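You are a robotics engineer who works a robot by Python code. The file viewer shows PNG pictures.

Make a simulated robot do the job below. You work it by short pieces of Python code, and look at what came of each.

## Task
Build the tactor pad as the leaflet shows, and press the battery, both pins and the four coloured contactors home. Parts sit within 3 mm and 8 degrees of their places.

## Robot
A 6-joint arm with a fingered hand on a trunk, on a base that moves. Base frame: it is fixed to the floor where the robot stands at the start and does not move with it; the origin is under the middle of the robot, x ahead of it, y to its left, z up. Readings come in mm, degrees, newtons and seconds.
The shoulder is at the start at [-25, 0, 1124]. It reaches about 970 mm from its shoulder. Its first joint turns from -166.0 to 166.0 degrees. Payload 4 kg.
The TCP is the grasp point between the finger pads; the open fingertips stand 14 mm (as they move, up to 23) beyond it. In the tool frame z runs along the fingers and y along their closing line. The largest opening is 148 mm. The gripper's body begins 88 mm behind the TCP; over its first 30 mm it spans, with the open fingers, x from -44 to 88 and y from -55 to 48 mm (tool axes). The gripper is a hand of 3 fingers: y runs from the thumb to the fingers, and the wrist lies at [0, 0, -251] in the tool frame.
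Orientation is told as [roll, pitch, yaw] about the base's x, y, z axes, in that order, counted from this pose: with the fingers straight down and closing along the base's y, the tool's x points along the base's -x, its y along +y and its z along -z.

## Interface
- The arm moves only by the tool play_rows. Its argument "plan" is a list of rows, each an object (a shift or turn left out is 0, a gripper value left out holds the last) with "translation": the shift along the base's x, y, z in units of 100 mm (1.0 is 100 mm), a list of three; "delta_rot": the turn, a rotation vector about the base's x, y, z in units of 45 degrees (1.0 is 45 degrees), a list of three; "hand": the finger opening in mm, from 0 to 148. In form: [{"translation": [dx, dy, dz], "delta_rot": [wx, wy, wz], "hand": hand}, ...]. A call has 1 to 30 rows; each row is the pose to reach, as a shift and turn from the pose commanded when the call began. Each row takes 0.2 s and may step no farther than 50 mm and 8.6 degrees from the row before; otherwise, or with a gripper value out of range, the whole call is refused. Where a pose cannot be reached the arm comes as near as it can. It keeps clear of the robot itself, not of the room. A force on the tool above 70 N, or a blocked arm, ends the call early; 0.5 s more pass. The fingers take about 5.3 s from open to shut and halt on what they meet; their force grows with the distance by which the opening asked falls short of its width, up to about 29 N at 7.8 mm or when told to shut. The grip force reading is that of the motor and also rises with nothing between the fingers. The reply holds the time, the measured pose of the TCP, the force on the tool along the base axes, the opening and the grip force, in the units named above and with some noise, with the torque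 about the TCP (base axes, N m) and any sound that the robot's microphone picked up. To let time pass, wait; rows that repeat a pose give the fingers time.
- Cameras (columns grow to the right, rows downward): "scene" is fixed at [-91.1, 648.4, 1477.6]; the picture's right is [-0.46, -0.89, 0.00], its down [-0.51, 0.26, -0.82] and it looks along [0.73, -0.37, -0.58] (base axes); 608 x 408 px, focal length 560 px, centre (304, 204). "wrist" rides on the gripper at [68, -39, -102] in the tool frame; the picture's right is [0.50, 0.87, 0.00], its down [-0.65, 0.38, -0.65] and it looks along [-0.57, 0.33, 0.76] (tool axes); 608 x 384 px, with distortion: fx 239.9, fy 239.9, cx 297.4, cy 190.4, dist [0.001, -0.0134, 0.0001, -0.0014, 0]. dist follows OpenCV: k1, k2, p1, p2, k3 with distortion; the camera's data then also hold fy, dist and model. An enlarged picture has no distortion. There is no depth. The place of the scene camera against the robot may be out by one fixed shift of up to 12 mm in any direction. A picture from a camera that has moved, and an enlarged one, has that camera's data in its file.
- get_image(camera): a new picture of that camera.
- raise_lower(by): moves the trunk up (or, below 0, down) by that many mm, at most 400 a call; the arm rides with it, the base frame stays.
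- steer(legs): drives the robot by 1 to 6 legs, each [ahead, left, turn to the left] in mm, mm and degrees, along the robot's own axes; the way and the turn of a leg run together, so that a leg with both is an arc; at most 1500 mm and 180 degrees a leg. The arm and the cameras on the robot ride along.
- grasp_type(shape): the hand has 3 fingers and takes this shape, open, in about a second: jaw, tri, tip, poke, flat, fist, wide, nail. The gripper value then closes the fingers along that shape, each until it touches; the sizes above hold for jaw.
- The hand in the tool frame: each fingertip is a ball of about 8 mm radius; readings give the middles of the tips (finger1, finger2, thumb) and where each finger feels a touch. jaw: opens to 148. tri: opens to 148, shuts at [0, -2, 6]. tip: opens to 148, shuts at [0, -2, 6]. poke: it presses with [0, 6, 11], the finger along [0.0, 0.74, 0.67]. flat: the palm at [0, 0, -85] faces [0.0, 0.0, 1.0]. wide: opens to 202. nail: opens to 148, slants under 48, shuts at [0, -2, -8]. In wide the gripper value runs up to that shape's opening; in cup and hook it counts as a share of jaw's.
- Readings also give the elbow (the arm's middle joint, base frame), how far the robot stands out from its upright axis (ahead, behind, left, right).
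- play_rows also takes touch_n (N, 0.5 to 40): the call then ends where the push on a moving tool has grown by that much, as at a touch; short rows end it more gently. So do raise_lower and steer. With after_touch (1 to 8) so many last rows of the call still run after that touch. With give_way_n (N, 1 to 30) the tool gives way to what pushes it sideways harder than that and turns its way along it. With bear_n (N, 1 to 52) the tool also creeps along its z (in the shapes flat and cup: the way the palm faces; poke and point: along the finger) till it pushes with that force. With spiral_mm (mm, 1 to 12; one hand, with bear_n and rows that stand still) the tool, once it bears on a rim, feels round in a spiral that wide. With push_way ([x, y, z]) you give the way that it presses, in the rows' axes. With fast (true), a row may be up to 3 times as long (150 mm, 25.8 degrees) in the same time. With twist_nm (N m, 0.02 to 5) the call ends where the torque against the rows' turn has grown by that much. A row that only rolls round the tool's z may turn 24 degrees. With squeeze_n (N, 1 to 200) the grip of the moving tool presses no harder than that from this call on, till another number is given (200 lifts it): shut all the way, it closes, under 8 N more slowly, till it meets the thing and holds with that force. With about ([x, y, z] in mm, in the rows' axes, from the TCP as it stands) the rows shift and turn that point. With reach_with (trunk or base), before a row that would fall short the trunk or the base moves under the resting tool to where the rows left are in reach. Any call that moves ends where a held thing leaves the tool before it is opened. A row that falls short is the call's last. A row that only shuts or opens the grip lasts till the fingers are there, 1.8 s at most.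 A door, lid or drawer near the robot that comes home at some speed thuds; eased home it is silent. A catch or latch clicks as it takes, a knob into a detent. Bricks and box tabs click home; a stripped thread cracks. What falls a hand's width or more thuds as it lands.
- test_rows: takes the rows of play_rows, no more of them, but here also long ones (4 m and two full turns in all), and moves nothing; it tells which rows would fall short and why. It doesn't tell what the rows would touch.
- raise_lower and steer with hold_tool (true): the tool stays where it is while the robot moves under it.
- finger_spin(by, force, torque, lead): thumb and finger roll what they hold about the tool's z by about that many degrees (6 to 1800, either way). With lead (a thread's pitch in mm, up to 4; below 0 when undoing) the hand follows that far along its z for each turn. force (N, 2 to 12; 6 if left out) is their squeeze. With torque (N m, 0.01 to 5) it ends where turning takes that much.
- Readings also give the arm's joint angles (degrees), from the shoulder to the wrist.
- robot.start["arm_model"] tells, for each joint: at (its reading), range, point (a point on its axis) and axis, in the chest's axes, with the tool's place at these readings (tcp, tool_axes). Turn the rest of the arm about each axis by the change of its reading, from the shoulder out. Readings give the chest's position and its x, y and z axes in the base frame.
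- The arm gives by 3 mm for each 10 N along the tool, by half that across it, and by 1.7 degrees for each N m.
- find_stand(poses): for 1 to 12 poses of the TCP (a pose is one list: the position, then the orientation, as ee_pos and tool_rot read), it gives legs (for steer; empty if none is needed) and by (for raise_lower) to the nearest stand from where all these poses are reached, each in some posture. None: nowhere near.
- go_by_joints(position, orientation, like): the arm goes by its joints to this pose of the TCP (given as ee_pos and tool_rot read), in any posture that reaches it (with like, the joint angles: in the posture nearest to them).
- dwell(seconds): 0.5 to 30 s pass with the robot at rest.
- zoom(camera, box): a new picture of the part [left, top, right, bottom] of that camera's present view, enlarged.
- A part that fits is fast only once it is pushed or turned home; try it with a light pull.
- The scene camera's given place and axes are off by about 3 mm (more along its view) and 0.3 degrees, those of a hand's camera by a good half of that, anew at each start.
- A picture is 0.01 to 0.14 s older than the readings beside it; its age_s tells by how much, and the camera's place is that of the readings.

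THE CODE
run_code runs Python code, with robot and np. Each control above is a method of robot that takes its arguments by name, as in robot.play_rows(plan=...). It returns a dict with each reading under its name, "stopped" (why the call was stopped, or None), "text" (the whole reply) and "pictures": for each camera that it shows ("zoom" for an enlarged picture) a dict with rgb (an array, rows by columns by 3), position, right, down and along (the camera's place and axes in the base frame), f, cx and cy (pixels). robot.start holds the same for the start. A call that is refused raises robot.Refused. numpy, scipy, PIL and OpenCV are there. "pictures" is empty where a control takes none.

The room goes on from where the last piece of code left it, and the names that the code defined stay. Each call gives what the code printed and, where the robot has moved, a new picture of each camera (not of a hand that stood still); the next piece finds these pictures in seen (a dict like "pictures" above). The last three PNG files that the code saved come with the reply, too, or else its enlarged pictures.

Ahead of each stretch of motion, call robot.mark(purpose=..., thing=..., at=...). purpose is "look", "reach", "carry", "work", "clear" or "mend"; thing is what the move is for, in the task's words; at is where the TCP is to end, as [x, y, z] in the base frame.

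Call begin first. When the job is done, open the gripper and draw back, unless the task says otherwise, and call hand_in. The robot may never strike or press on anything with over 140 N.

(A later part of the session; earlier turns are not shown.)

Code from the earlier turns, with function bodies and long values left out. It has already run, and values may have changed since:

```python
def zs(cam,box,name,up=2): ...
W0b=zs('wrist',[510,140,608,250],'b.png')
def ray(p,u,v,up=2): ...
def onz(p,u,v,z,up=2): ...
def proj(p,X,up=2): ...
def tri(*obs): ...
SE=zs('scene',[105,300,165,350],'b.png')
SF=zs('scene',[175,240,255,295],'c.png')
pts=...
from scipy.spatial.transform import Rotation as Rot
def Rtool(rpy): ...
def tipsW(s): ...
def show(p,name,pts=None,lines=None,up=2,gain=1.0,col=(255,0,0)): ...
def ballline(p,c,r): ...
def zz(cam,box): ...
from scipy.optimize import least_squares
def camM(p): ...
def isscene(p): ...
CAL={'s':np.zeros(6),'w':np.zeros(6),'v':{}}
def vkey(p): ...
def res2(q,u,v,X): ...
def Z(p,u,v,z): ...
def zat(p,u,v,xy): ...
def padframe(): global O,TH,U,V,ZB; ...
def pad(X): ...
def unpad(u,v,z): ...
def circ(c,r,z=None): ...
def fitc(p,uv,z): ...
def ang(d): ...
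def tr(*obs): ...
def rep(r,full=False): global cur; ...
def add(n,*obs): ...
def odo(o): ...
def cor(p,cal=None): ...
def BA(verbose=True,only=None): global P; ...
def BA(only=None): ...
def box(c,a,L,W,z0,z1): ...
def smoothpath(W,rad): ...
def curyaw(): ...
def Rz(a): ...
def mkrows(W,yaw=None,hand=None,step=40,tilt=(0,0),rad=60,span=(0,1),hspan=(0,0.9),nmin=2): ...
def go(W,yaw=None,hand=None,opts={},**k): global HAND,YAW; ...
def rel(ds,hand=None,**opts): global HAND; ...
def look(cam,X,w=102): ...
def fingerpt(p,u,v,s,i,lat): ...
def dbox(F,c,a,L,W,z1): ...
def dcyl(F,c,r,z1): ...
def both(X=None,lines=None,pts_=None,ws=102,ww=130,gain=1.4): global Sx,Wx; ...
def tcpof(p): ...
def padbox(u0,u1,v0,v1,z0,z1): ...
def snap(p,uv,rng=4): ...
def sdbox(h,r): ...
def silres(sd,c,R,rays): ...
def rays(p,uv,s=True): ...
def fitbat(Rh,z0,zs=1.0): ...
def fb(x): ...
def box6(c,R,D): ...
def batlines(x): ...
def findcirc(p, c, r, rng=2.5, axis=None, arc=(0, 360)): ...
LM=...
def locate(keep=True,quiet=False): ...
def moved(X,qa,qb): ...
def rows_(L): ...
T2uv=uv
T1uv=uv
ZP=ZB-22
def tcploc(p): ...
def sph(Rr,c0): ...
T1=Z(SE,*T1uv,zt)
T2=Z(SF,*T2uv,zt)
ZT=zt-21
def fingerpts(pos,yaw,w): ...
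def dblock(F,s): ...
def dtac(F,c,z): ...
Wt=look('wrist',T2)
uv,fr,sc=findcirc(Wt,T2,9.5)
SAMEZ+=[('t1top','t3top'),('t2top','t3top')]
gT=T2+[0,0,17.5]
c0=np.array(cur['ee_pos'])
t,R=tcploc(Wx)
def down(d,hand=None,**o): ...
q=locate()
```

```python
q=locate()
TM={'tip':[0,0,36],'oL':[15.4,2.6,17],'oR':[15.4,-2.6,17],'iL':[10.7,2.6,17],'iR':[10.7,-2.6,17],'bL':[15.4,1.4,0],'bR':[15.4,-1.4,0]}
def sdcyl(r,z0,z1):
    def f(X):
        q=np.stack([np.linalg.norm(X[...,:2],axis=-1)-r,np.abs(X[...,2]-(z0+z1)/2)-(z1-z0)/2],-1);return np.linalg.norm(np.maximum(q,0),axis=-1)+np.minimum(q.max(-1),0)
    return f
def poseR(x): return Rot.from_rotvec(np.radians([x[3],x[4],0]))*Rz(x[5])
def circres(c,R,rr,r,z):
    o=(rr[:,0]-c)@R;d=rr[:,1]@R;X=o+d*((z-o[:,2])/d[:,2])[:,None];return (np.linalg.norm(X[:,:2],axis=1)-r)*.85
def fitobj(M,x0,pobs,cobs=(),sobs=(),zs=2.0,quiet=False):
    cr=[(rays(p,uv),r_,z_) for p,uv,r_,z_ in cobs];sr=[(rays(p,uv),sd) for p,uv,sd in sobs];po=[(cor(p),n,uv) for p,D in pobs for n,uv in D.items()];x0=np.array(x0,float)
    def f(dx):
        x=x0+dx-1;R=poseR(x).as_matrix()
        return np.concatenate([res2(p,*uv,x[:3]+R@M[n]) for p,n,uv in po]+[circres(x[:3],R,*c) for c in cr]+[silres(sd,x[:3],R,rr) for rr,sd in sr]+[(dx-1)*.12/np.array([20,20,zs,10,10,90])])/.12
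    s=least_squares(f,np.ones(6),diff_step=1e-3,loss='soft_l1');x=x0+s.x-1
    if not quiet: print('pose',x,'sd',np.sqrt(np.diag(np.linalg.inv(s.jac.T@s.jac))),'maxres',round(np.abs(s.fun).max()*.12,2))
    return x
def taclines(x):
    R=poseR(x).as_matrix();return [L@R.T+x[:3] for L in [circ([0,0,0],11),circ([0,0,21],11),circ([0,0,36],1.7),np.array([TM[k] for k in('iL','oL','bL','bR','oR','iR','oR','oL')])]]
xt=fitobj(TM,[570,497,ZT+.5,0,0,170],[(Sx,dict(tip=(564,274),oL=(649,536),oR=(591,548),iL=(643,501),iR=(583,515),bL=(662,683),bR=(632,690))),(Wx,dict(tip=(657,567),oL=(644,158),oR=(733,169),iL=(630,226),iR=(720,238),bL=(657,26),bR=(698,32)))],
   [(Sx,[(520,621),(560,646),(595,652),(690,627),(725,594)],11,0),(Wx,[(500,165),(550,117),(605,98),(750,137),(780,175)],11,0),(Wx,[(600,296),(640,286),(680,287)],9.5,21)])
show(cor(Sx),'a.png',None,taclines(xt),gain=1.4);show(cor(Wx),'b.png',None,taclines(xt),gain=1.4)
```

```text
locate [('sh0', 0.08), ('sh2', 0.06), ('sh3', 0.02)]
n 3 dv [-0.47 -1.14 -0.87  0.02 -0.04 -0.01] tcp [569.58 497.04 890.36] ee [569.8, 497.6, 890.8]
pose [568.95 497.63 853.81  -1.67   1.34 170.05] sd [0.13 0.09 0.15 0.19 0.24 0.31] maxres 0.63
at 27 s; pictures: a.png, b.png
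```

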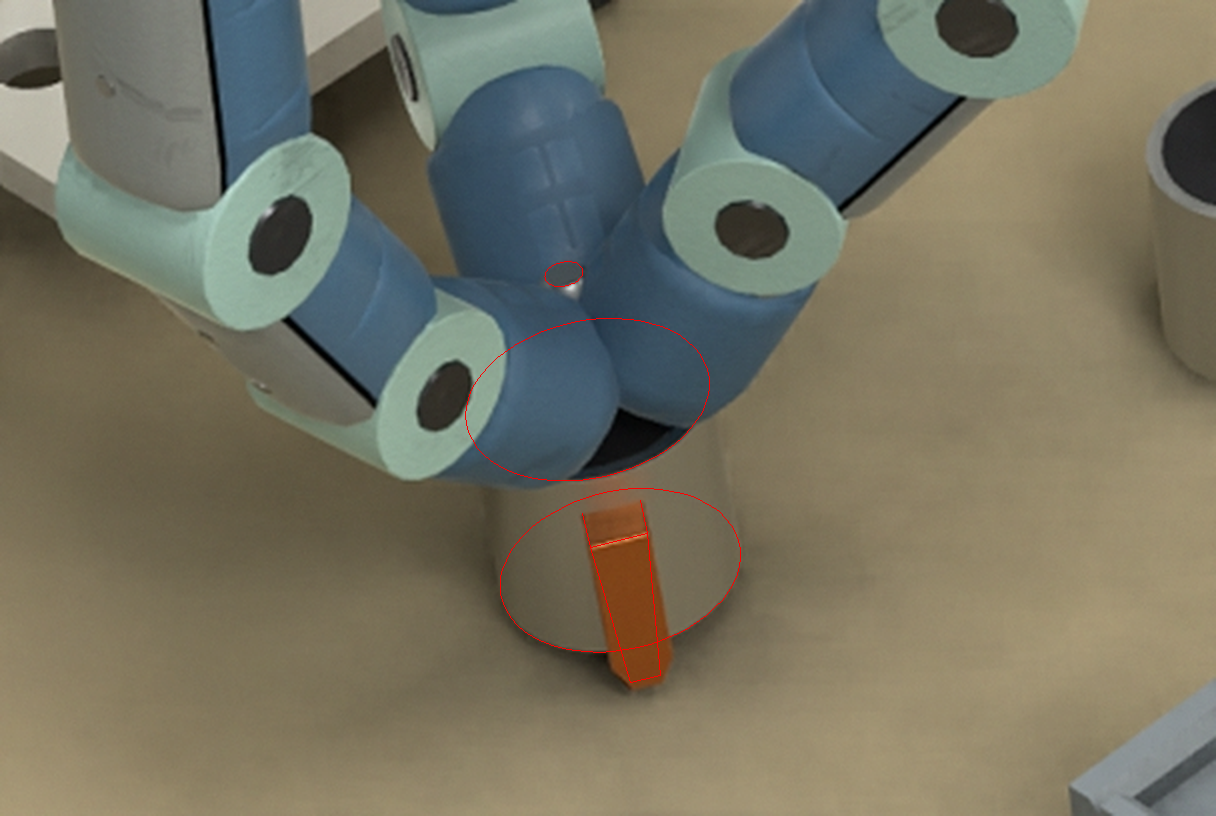

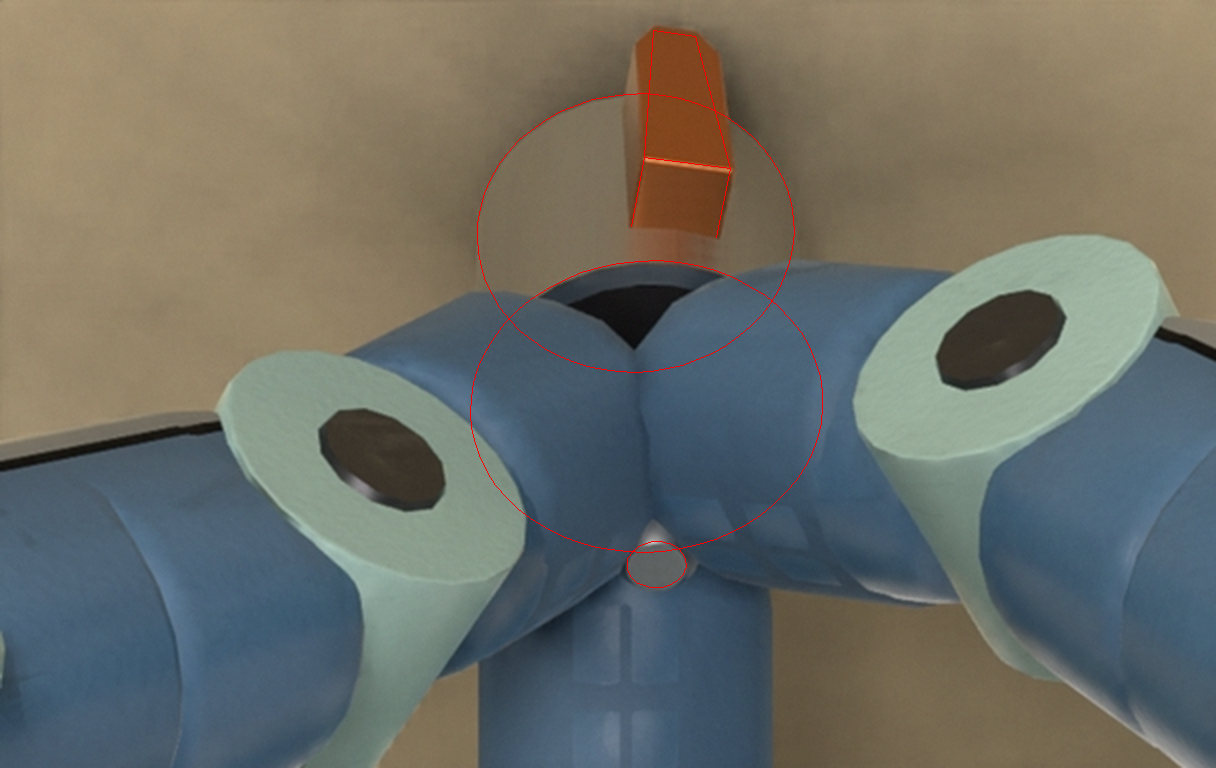

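```python
def Rh(): return Rot.from_euler('xyz',cur['tool_rot'],degrees=True)
def sethold(x,q):
    global HOLD
    HOLD=(Rh().inv().apply(x[:3]-q['tcp']),Rh().inv()*poseR(x))
def objnow(q):
    R=Rh()*HOLD[1];a=ang(R.apply([1,0,0]));t=np.degrees((R*Rz(-a)).as_rotvec());return np.r_[q['tcp']+Rh().apply(HOLD[0]),t[:2],a]
def handfor(c,a,near):
    R=Rz(a)*HOLD[1].inv();y=np.degrees(np.arctan2(*R.apply([1,0,0])[1::-1]));y+=360*round((near-y)/360)
    return np.array(c)-R.apply(HOLD[0]),y,np.degrees((R*Rz(-y)).as_rotvec())[:2]
BIAS=np.array([1.0,-0.6,-0.2])
def carry(tgt,yaw,tilt,ztop,**k):
    c0=np.array(cur['ee_pos']);tgt=tgt-BIAS
    return go([np.r_[c0[:2],ztop],np.r_[tgt[:2],ztop],tgt],yaw=yaw,tilt=tilt,**{**dict(span=(0.12,0.9),rad=35,step=35),**k})
sethold(xt,q)
seat=np.r_[P['ring1'][:2],ZP]
h,y,tl=handfor(seat,TH+180,0);print(h,y,tl)
robot.mark(purpose='carry',thing='tactor',at=h.tolist())
r=carry(h+[0,0,16],y,tl,955)
q=locate();xo=objnow(q);print(xo,xo[:3]-seat)
both(seat+[0,0,24],lines=taclines(xo),ww=150,ws=75)
```

```text
[501.29 390.68 896.55] 0.9692891265054362 [ 2.13 -0.25]
9 rows; err [-2.49 -0.48 -0.95]
time: 29.3 | ee_pos: [497.8, 390.8, 911.8] | tool_rot: [1.9, -0.1, 1.0] | force: [-0.6, -0.7, -1.0] | ft_torque: [-0.01, 0.0, -0.01] | grip_width: 1.1 | finger_force: 11.3 | fingertips: [[8.3, 4.5, 6.3], [-6.4, 2.7, 6.1], [-0.3, -6.2, 4.9]] | touch: [[3.2, 2.0, 5.0], [-1.7, 2.4, 5.9], [0.6, -1.4, 5.1]] | joints allow a turn about the tool's z of: [210.0, -130.0]
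locate [('holeR', 0.01), ('sh0', 0.03), ('sh2', 0.06), ('sh3', 0.09), ('ring2', 0.32), ('ring3', 0.14), ('t1top', 0.01)]
n 7 dv [ 1.   -0.82 -0.66  0.06 -0.08  0.06] tcp [499.47 390.16 911.24] ee [497.8, 390.8, 911.8]
[ 498.67  391.53  874.71   -0.23    0.18 -157.8 ] [-1.93 -0.66 14.68]
at 29 s; pictures: scene, wrist, a.png, b.png
```

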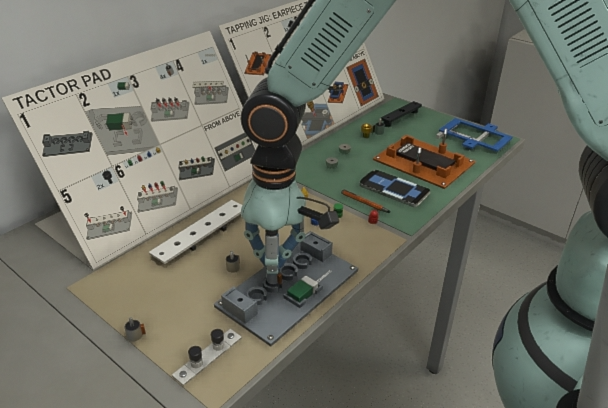

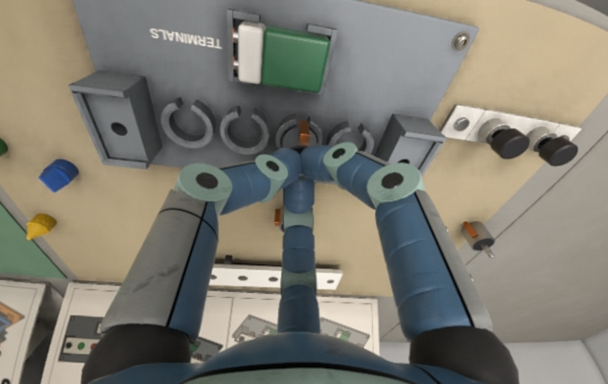

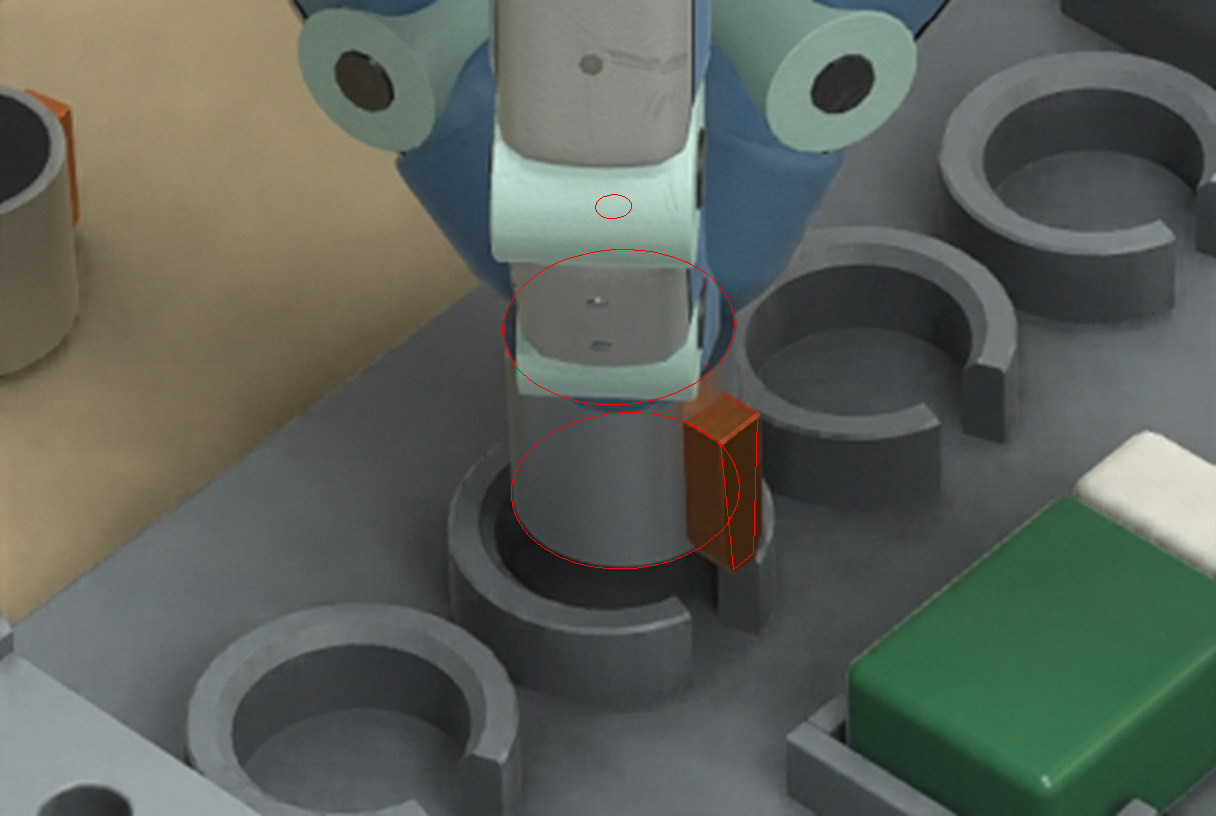

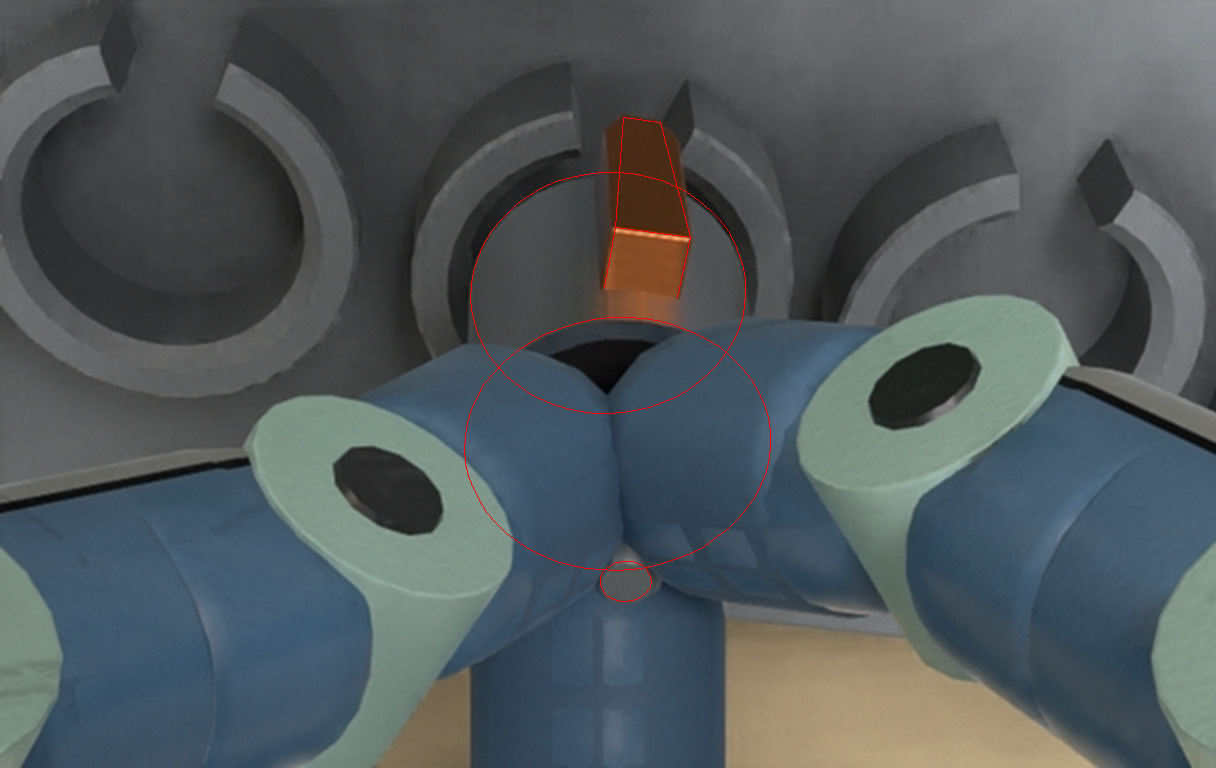

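```python
d=(seat-xo[:3]);dxy=d[:2]*0.4
r=rel([[*dxy,-z_] for z_ in (2,4,6,8,10,12,14,16,17)],touch_n=4)
q=locate();xo=objnow(q);print(xo,xo[:3]-seat)
both(seat+[0,0,20],lines=taclines(np.r_[seat,0,0,TH+180]),ww=150,ws=75)
```

```text
time: 31.7 | ee_pos: [500.8, 391.3, 896.3] | tool_rot: [1.9, -0.2, 1.0] | force: [-0.2, -0.2, 1.1] | ft_torque: [-0.03, -0.02, 0.01] | grip_width: 1.0 | finger_force: 12.6 | fingertips: [[8.3, 4.5, 6.3], [-7.3, 4.1, 6.2], [0.0, -6.8, 5.4]] | touch: [[2.8, 2.1, 5.6], [-1.5, 1.9, 6.1], [1.1, -1.2, 5.0]] | joints allow a turn about the tool's z of: [210.0, -130.0] | stopped in row 9: the force on the tool changed by as much as was asked; the commanded pose now lies on the row's line, as far along as the tool got
locate [('holeR', 0.03), ('sh0', 0.06), ('sh2', 0.07), ('sh3', 0.04), ('ring2', 0.07), ('ring3', 0.11), ('t1top', 0.03)]
n 7 dv [-1.2   0.19 -1.56 -0.02 -0.06 -0.02] tcp [501.48 390.38 896.91] ee [500.8, 391.3, 896.3]
[ 500.74  391.76  860.38   -0.22    0.08 -157.8 ] [ 0.14 -0.43  0.35]
at 32 s; pictures: scene, wrist, a.png, b.png
```

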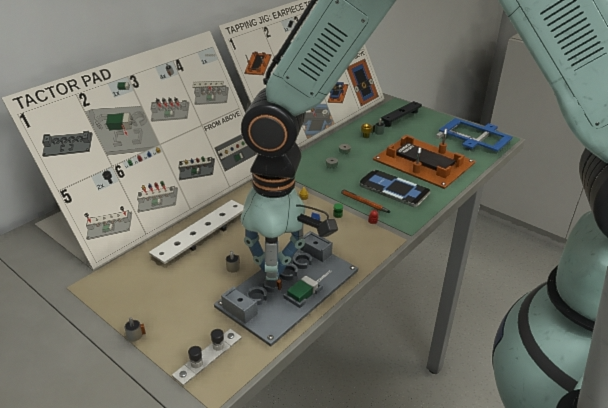

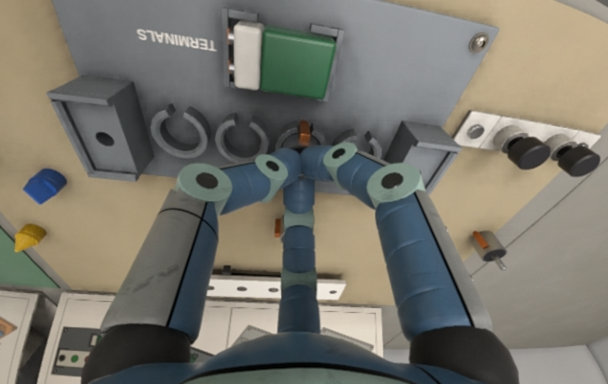

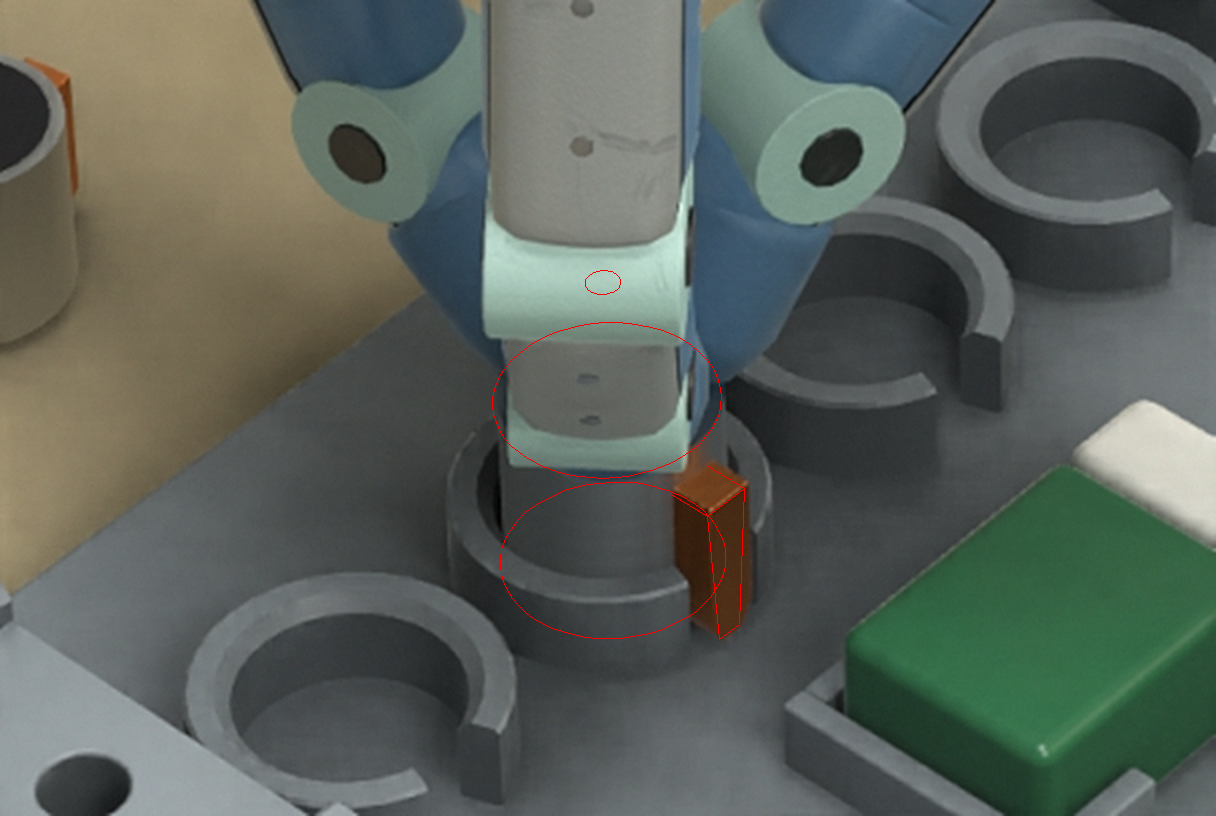

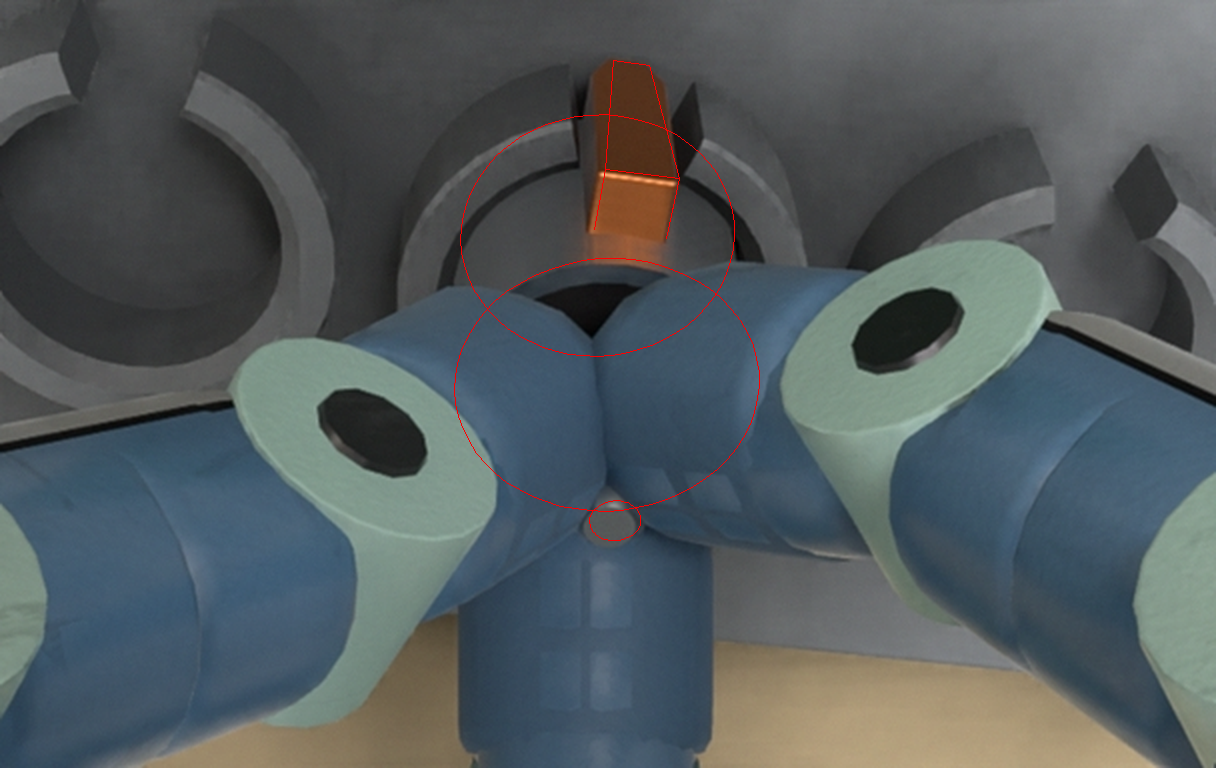

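```python
EST=q['tcp'].copy()
def hop(tgt,yaw,ztop,tilt=(0,0),hand=None,**k):
    global EST
    sh=np.array(cur['ee_pos'])-EST
    r=go([np.r_[EST[:2],ztop]+sh,np.r_[tgt[:2],ztop]+sh,tgt+sh],yaw=yaw,tilt=tilt,hand=hand,**{**dict(span=(0.14,0.9),rad=35,step=35),**k})
    EST=np.array(tgt,float);return r
def relv(L,**k):
    global EST
    r=rel(L,**k);EST=EST+np.array(L[-1][:3]);return r
def fix(w=1.0):
    global EST,q
    q=locate();print('actual-commanded',q['tcp']-EST);EST=EST+w*(q['tcp']-EST);return q
LM.pop('ring1')
robot.mark(purpose='clear',thing='tactor',at=(EST+[0,0,30]).tolist())
relv([[0,0,0]],hand=19)
gT=T1+[0,0,17]
robot.mark(purpose='reach',thing='tactor',at=gT.tolist())
hop(gT+[0,0,14],51.4,950)
fix(0.4)
both(T1+[0,0,5],lines=[circ(T1,11)],ww=130,ws=70)
p=look('scene',seat+[0,0,15],70);show(cor(p),'c.png',None,taclines(np.r_[seat,0,0,TH+180]),gain=1.4)
```

```text
time: 32.8 | ee_pos: [500.8, 391.3, 896.1] | tool_rot: [1.9, -0.2, 1.0] | force: [0.4, -0.2, -0.8] | mean force: [-0.2, -0.16, 0.77] | ft_torque: [-0.01, 0.03, 0.01] | grip_width: 20.8 | finger_force: 0.0 | fingertips: [[15.9, 8.8, 6.1], [-14.9, 8.9, 5.4], [0.3, -17.0, 6.0]] | joints allow a turn about the tool's z of: [210.0, -130.0]
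12 rows; err [ 0.36 -0.65 -0.6 ]
time: 35.5 | ee_pos: [504.2, 610.5, 903.6] | tool_rot: [0.2, 0.0, 51.4] | force: [-0.3, 0.0, -0.8] | ft_torque: [0.05, 0.02, 0.0] | grip_width: 20.5 | finger_force: 0.2 | fingertips: [[15.2, 8.0, 5.8], [-14.9, 8.9, 5.4], [-0.4, -17.8, 5.9]] | joints allow a turn about the tool's z of: [240.0, -90.0]
locate [('t1top', 0.03)]
n 1 dv [ 0.78 -0.68  0.51  0.02  0.02  0.  ] tcp [503.87 609.91 903.96] ee [504.2, 610.5, 903.6]
actual-commanded [-0.65 -0.32 -1.06]
at 36 s; pictures: scene, wrist, a.png, b.png, c.png
```

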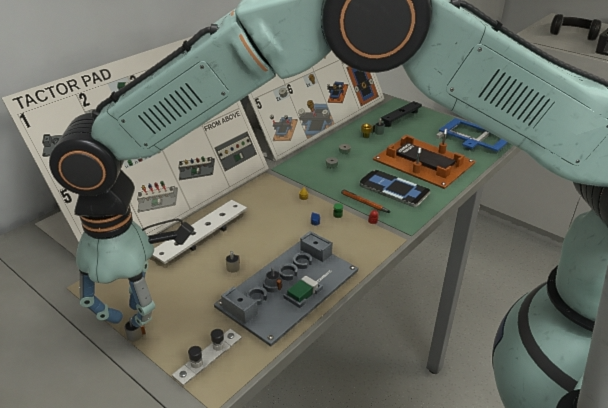

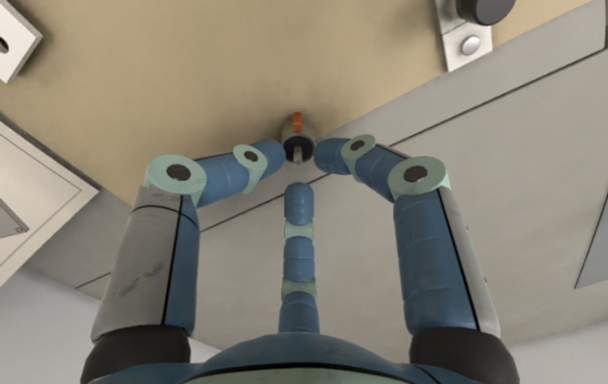

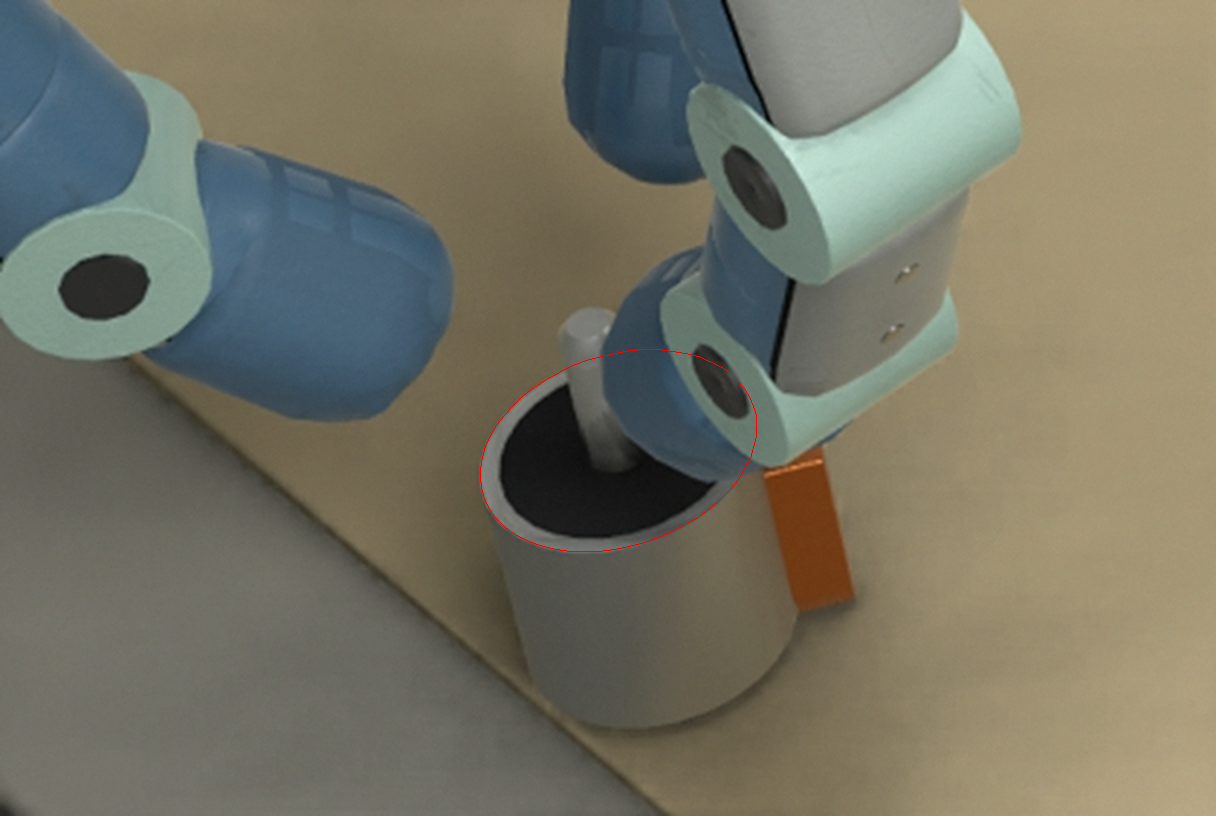

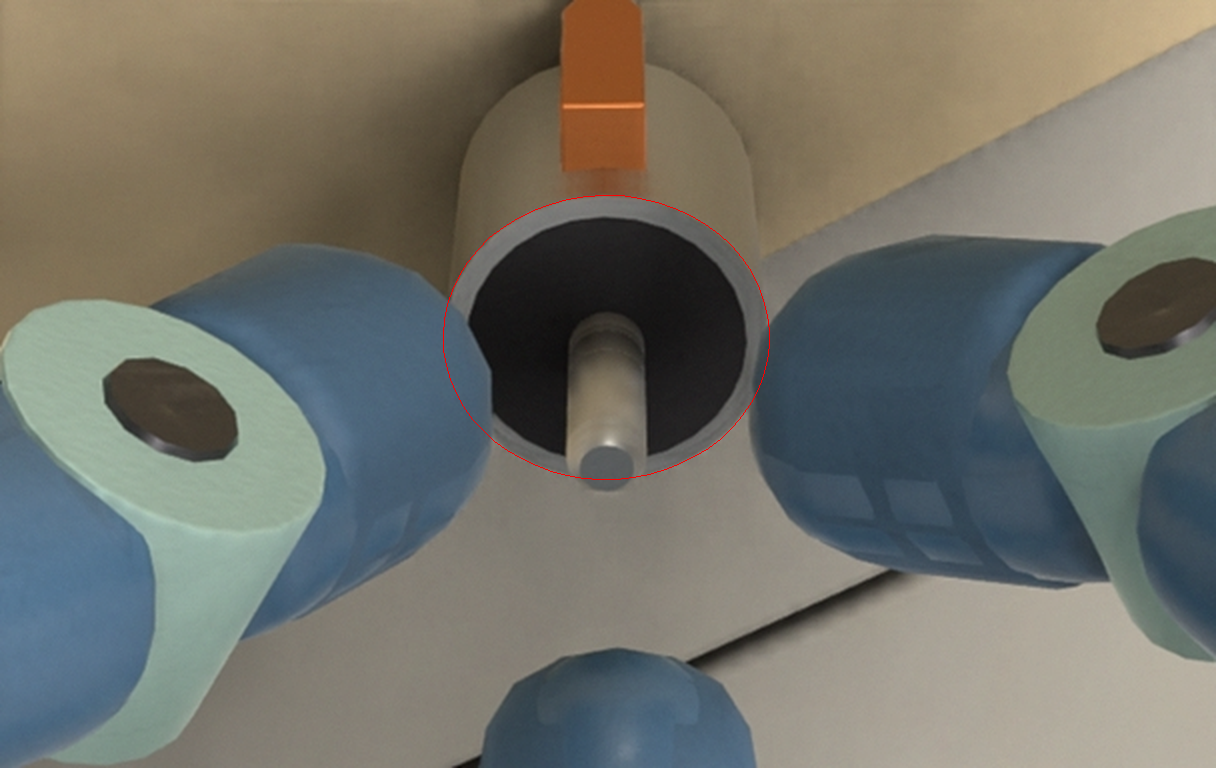

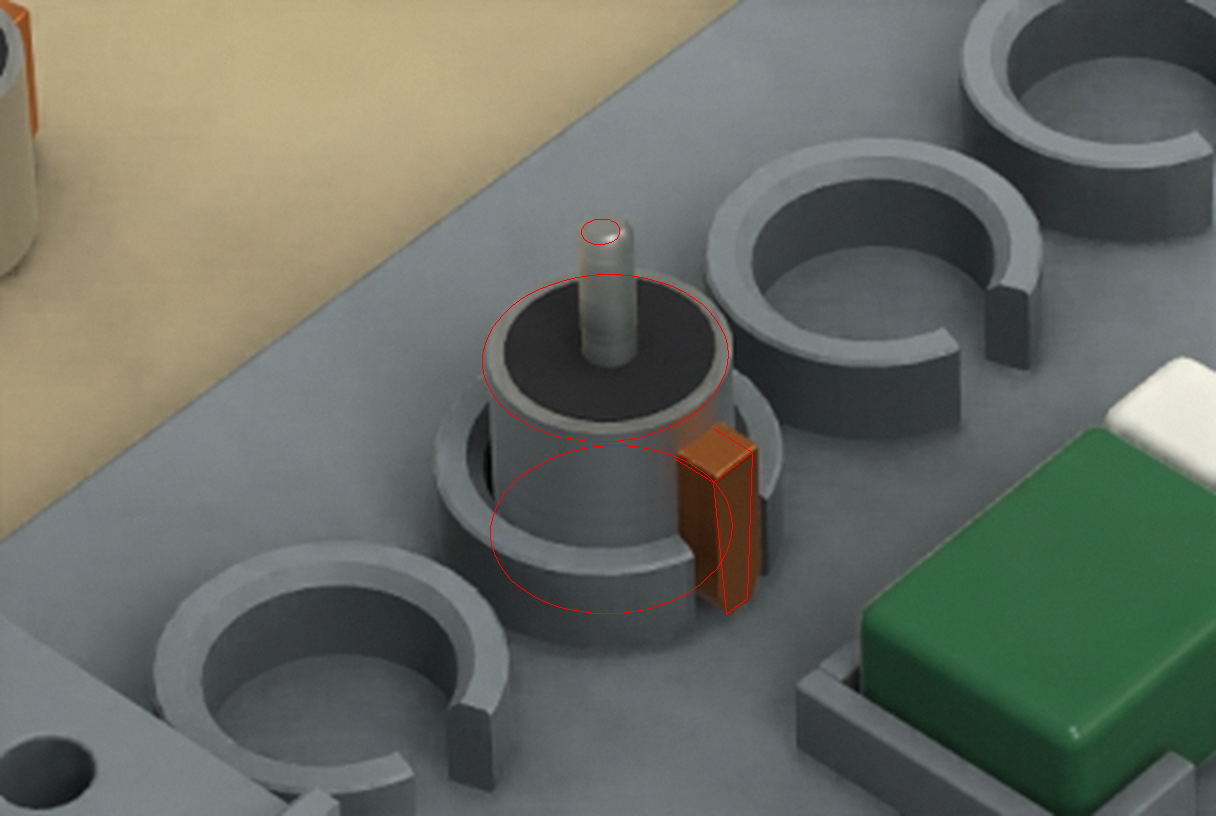

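```python
def downto(g,**o):
    d=g-EST;return relv([[*(d[:2]*a),d[2]*b] for a,b in ((.7,.3),(1,.65),(1,.9),(1,1))],**o)
downto(gT);fix(1.0)
if np.linalg.norm((q['tcp']-gT)[:2])<1.3:
    qprev=q;relv([[0,0,0]],hand=0,squeeze_n=12)
def samecam(qp):
    # the arm stood still: give the new picture the located pose of the last one
    p0=robot.get_image(camera='wrist')['pictures']['wrist'];M=camM(p0)
    CAL['v'][vkey(p0)]=np.r_[M.T@(qp['position']-p0['position']),np.degrees(Rot.from_matrix(M.T@qp['M']).as_rotvec())]-CAL['w']
samecam(q);LM.pop('t1top')
both(T1+[0,0,-3],lines=[circ(T1,11)],ww=130,ws=70)
```

```text
time: 36.6 | ee_pos: [504.2, 611.7, 890.5] | tool_rot: [0.3, -0.1, 51.4] | force: [-0.4, 0.5, 0.0] | ft_torque: [-0.01, -0.01, -0.02] | grip_width: 20.5 | finger_force: 0.0 | fingertips: [[15.2, 8.0, 5.8], [-14.9, 8.9, 5.4], [-0.4, -17.8, 5.9]] | joints allow a turn about the tool's z of: [240.0, -90.0]
locate []
n 0 dv [ 0.24 -0.03  0.72  0.    0.    0.  ] tcp [504.38 611.21 891.05] ee [504.2, 611.7, 890.5]
actual-commanded [-0.14  0.98  0.04]
time: 38.2 | ee_pos: [504.2, 611.7, 890.5] | tool_rot: [0.3, -0.1, 51.4] | force: [0.1, -0.9, 0.0] | mean force: [0.21, -0.02, 0.11] | ft_torque: [0.01, -0.01, -0.02] | grip_width: 2.8 | finger_force: 12.0 | fingertips: [[7.1, 3.7, 4.9], [-6.9, 3.3, 4.7], [-0.8, -8.2, 5.4]] | touch: [[3.3, 0.9, 3.9], [-1.9, 1.1, 5.0], [0.2, -2.6, 4.3]] | joints allow a turn about the tool's z of: [240.0, -90.0]
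at 38 s; pictures: scene, wrist, a.png, b.png
```

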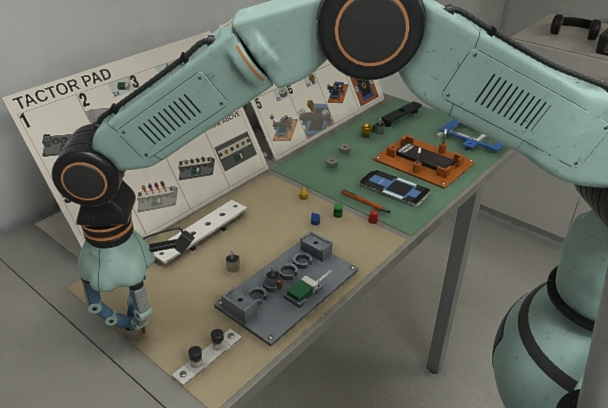

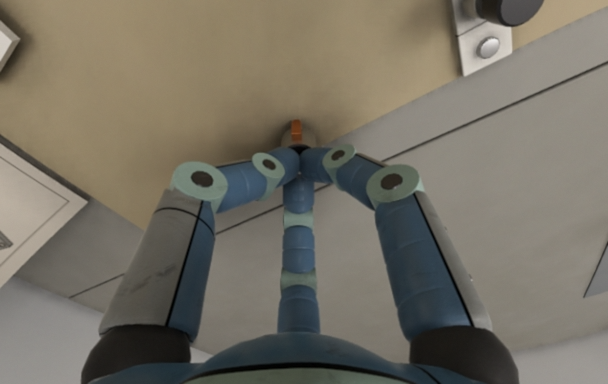

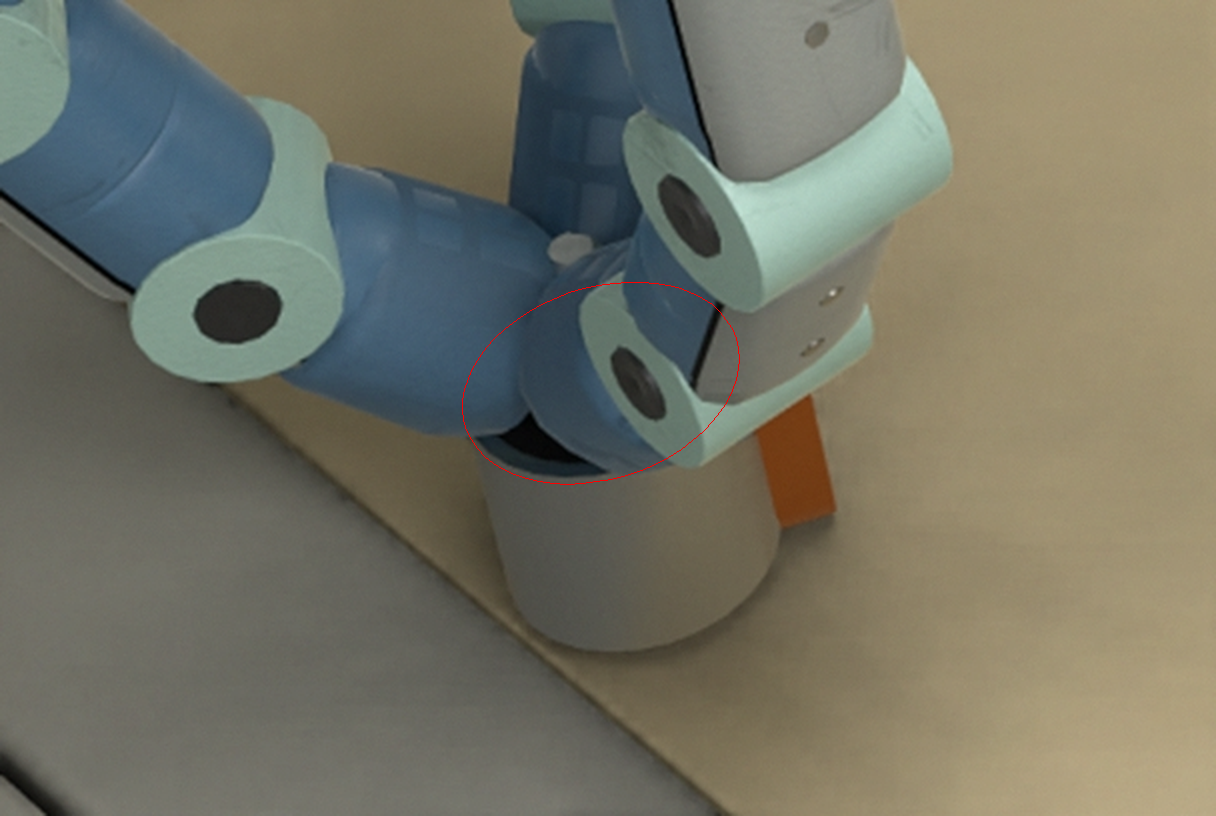

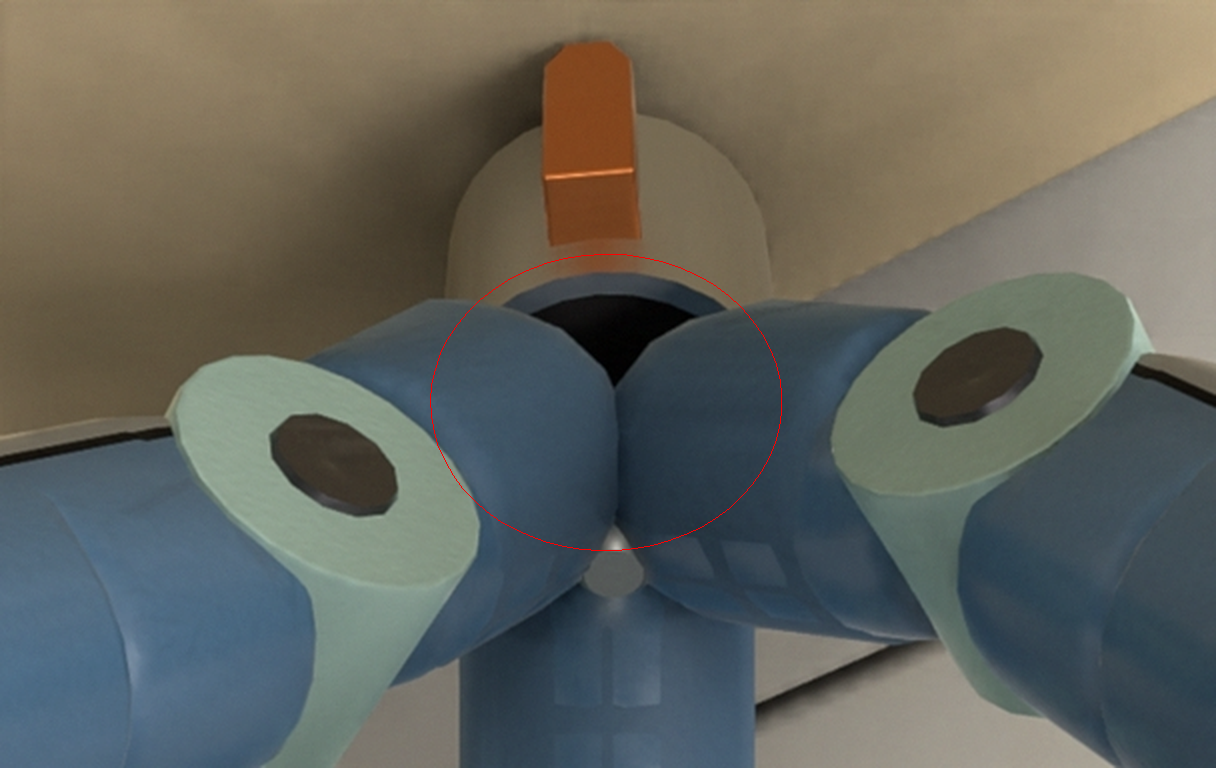

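```python
xt=fitobj(TM,[*T1[:2],ZT+.8,0,0,265],[(Wx,dict(tip=(614,574),oL=(545,178),oR=(634,170),iL=(551,246),iR=(641,237),bL=(569,44),bR=(612,41)))],
   [(Wx,[(465,185),(500,147),(530,127),(660,118),(710,145),(748,190)],11,0),(Wx,[(560,303),(610,295),(670,302)],9.5,21)],zs=.2)
sethold(xt,q)
seat=np.r_[P['ring0'][:2],ZP]
h,y,tl=handfor(seat,TH+180,0);print(h,y,tl)
robot.mark(purpose='carry',thing='tactor',at=h.tolist())
hop(h+[0,0,16],y,960,tl)
fix(0.4);xo=objnow(q);print(xo,xo[:3]-seat)
both(seat+[0,0,26],lines=taclines(xo),ww=150,ws=75)
```

```text
pose [504.41 610.78 853.84  -0.36  -0.15 266.14] sd [0.11 0.14 0.2  0.28 0.24 0.4 ] maxres 0.36
[487.24 425.5  897.23] -12.614203364408061 [ 0.56 -0.42]
12 rows; err [1.54 0.1  1.42]
time: 41.1 | ee_pos: [488.6, 426.1, 914.1] | tool_rot: [0.5, -0.2, -12.7] | force: [-0.5, -0.6, -0.3] | ft_torque: [-0.01, -0.03, -0.02] | grip_width: 2.8 | finger_force: 11.8 | fingertips: [[7.2, 3.4, 4.4], [-6.0, 3.1, 5.0], [-0.8, -8.2, 5.4]] | touch: [[3.4, 1.4, 5.0], [-2.0, 0.8, 4.9], [0.2, -3.3, 5.3]] | joints allow a turn about the tool's z of: [190.0, -150.0]
locate [('holeL', 0.17), ('holeR', 0.08), ('t3top', 0.11), ('sh0', 0.01), ('sh3', 0.04), ('sh4', 0.06), ('ring0', 0.21), ('ring2', 0.03), ('ring3', 0.14)]
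n 9 dv [ 0.26  0.83  0.16  0.   -0.06  0.04] tcp [488.66 425.22 914.51] ee [488.6, 426.1, 914.1]
actual-commanded [ 1.42 -0.28  1.28]
[ 488.38  425.12  877.3    -0.12    0.11 -158.  ] [ 1.34 -0.36 17.28]
at 41 s; pictures: scene, wrist, a.png, b.png
```

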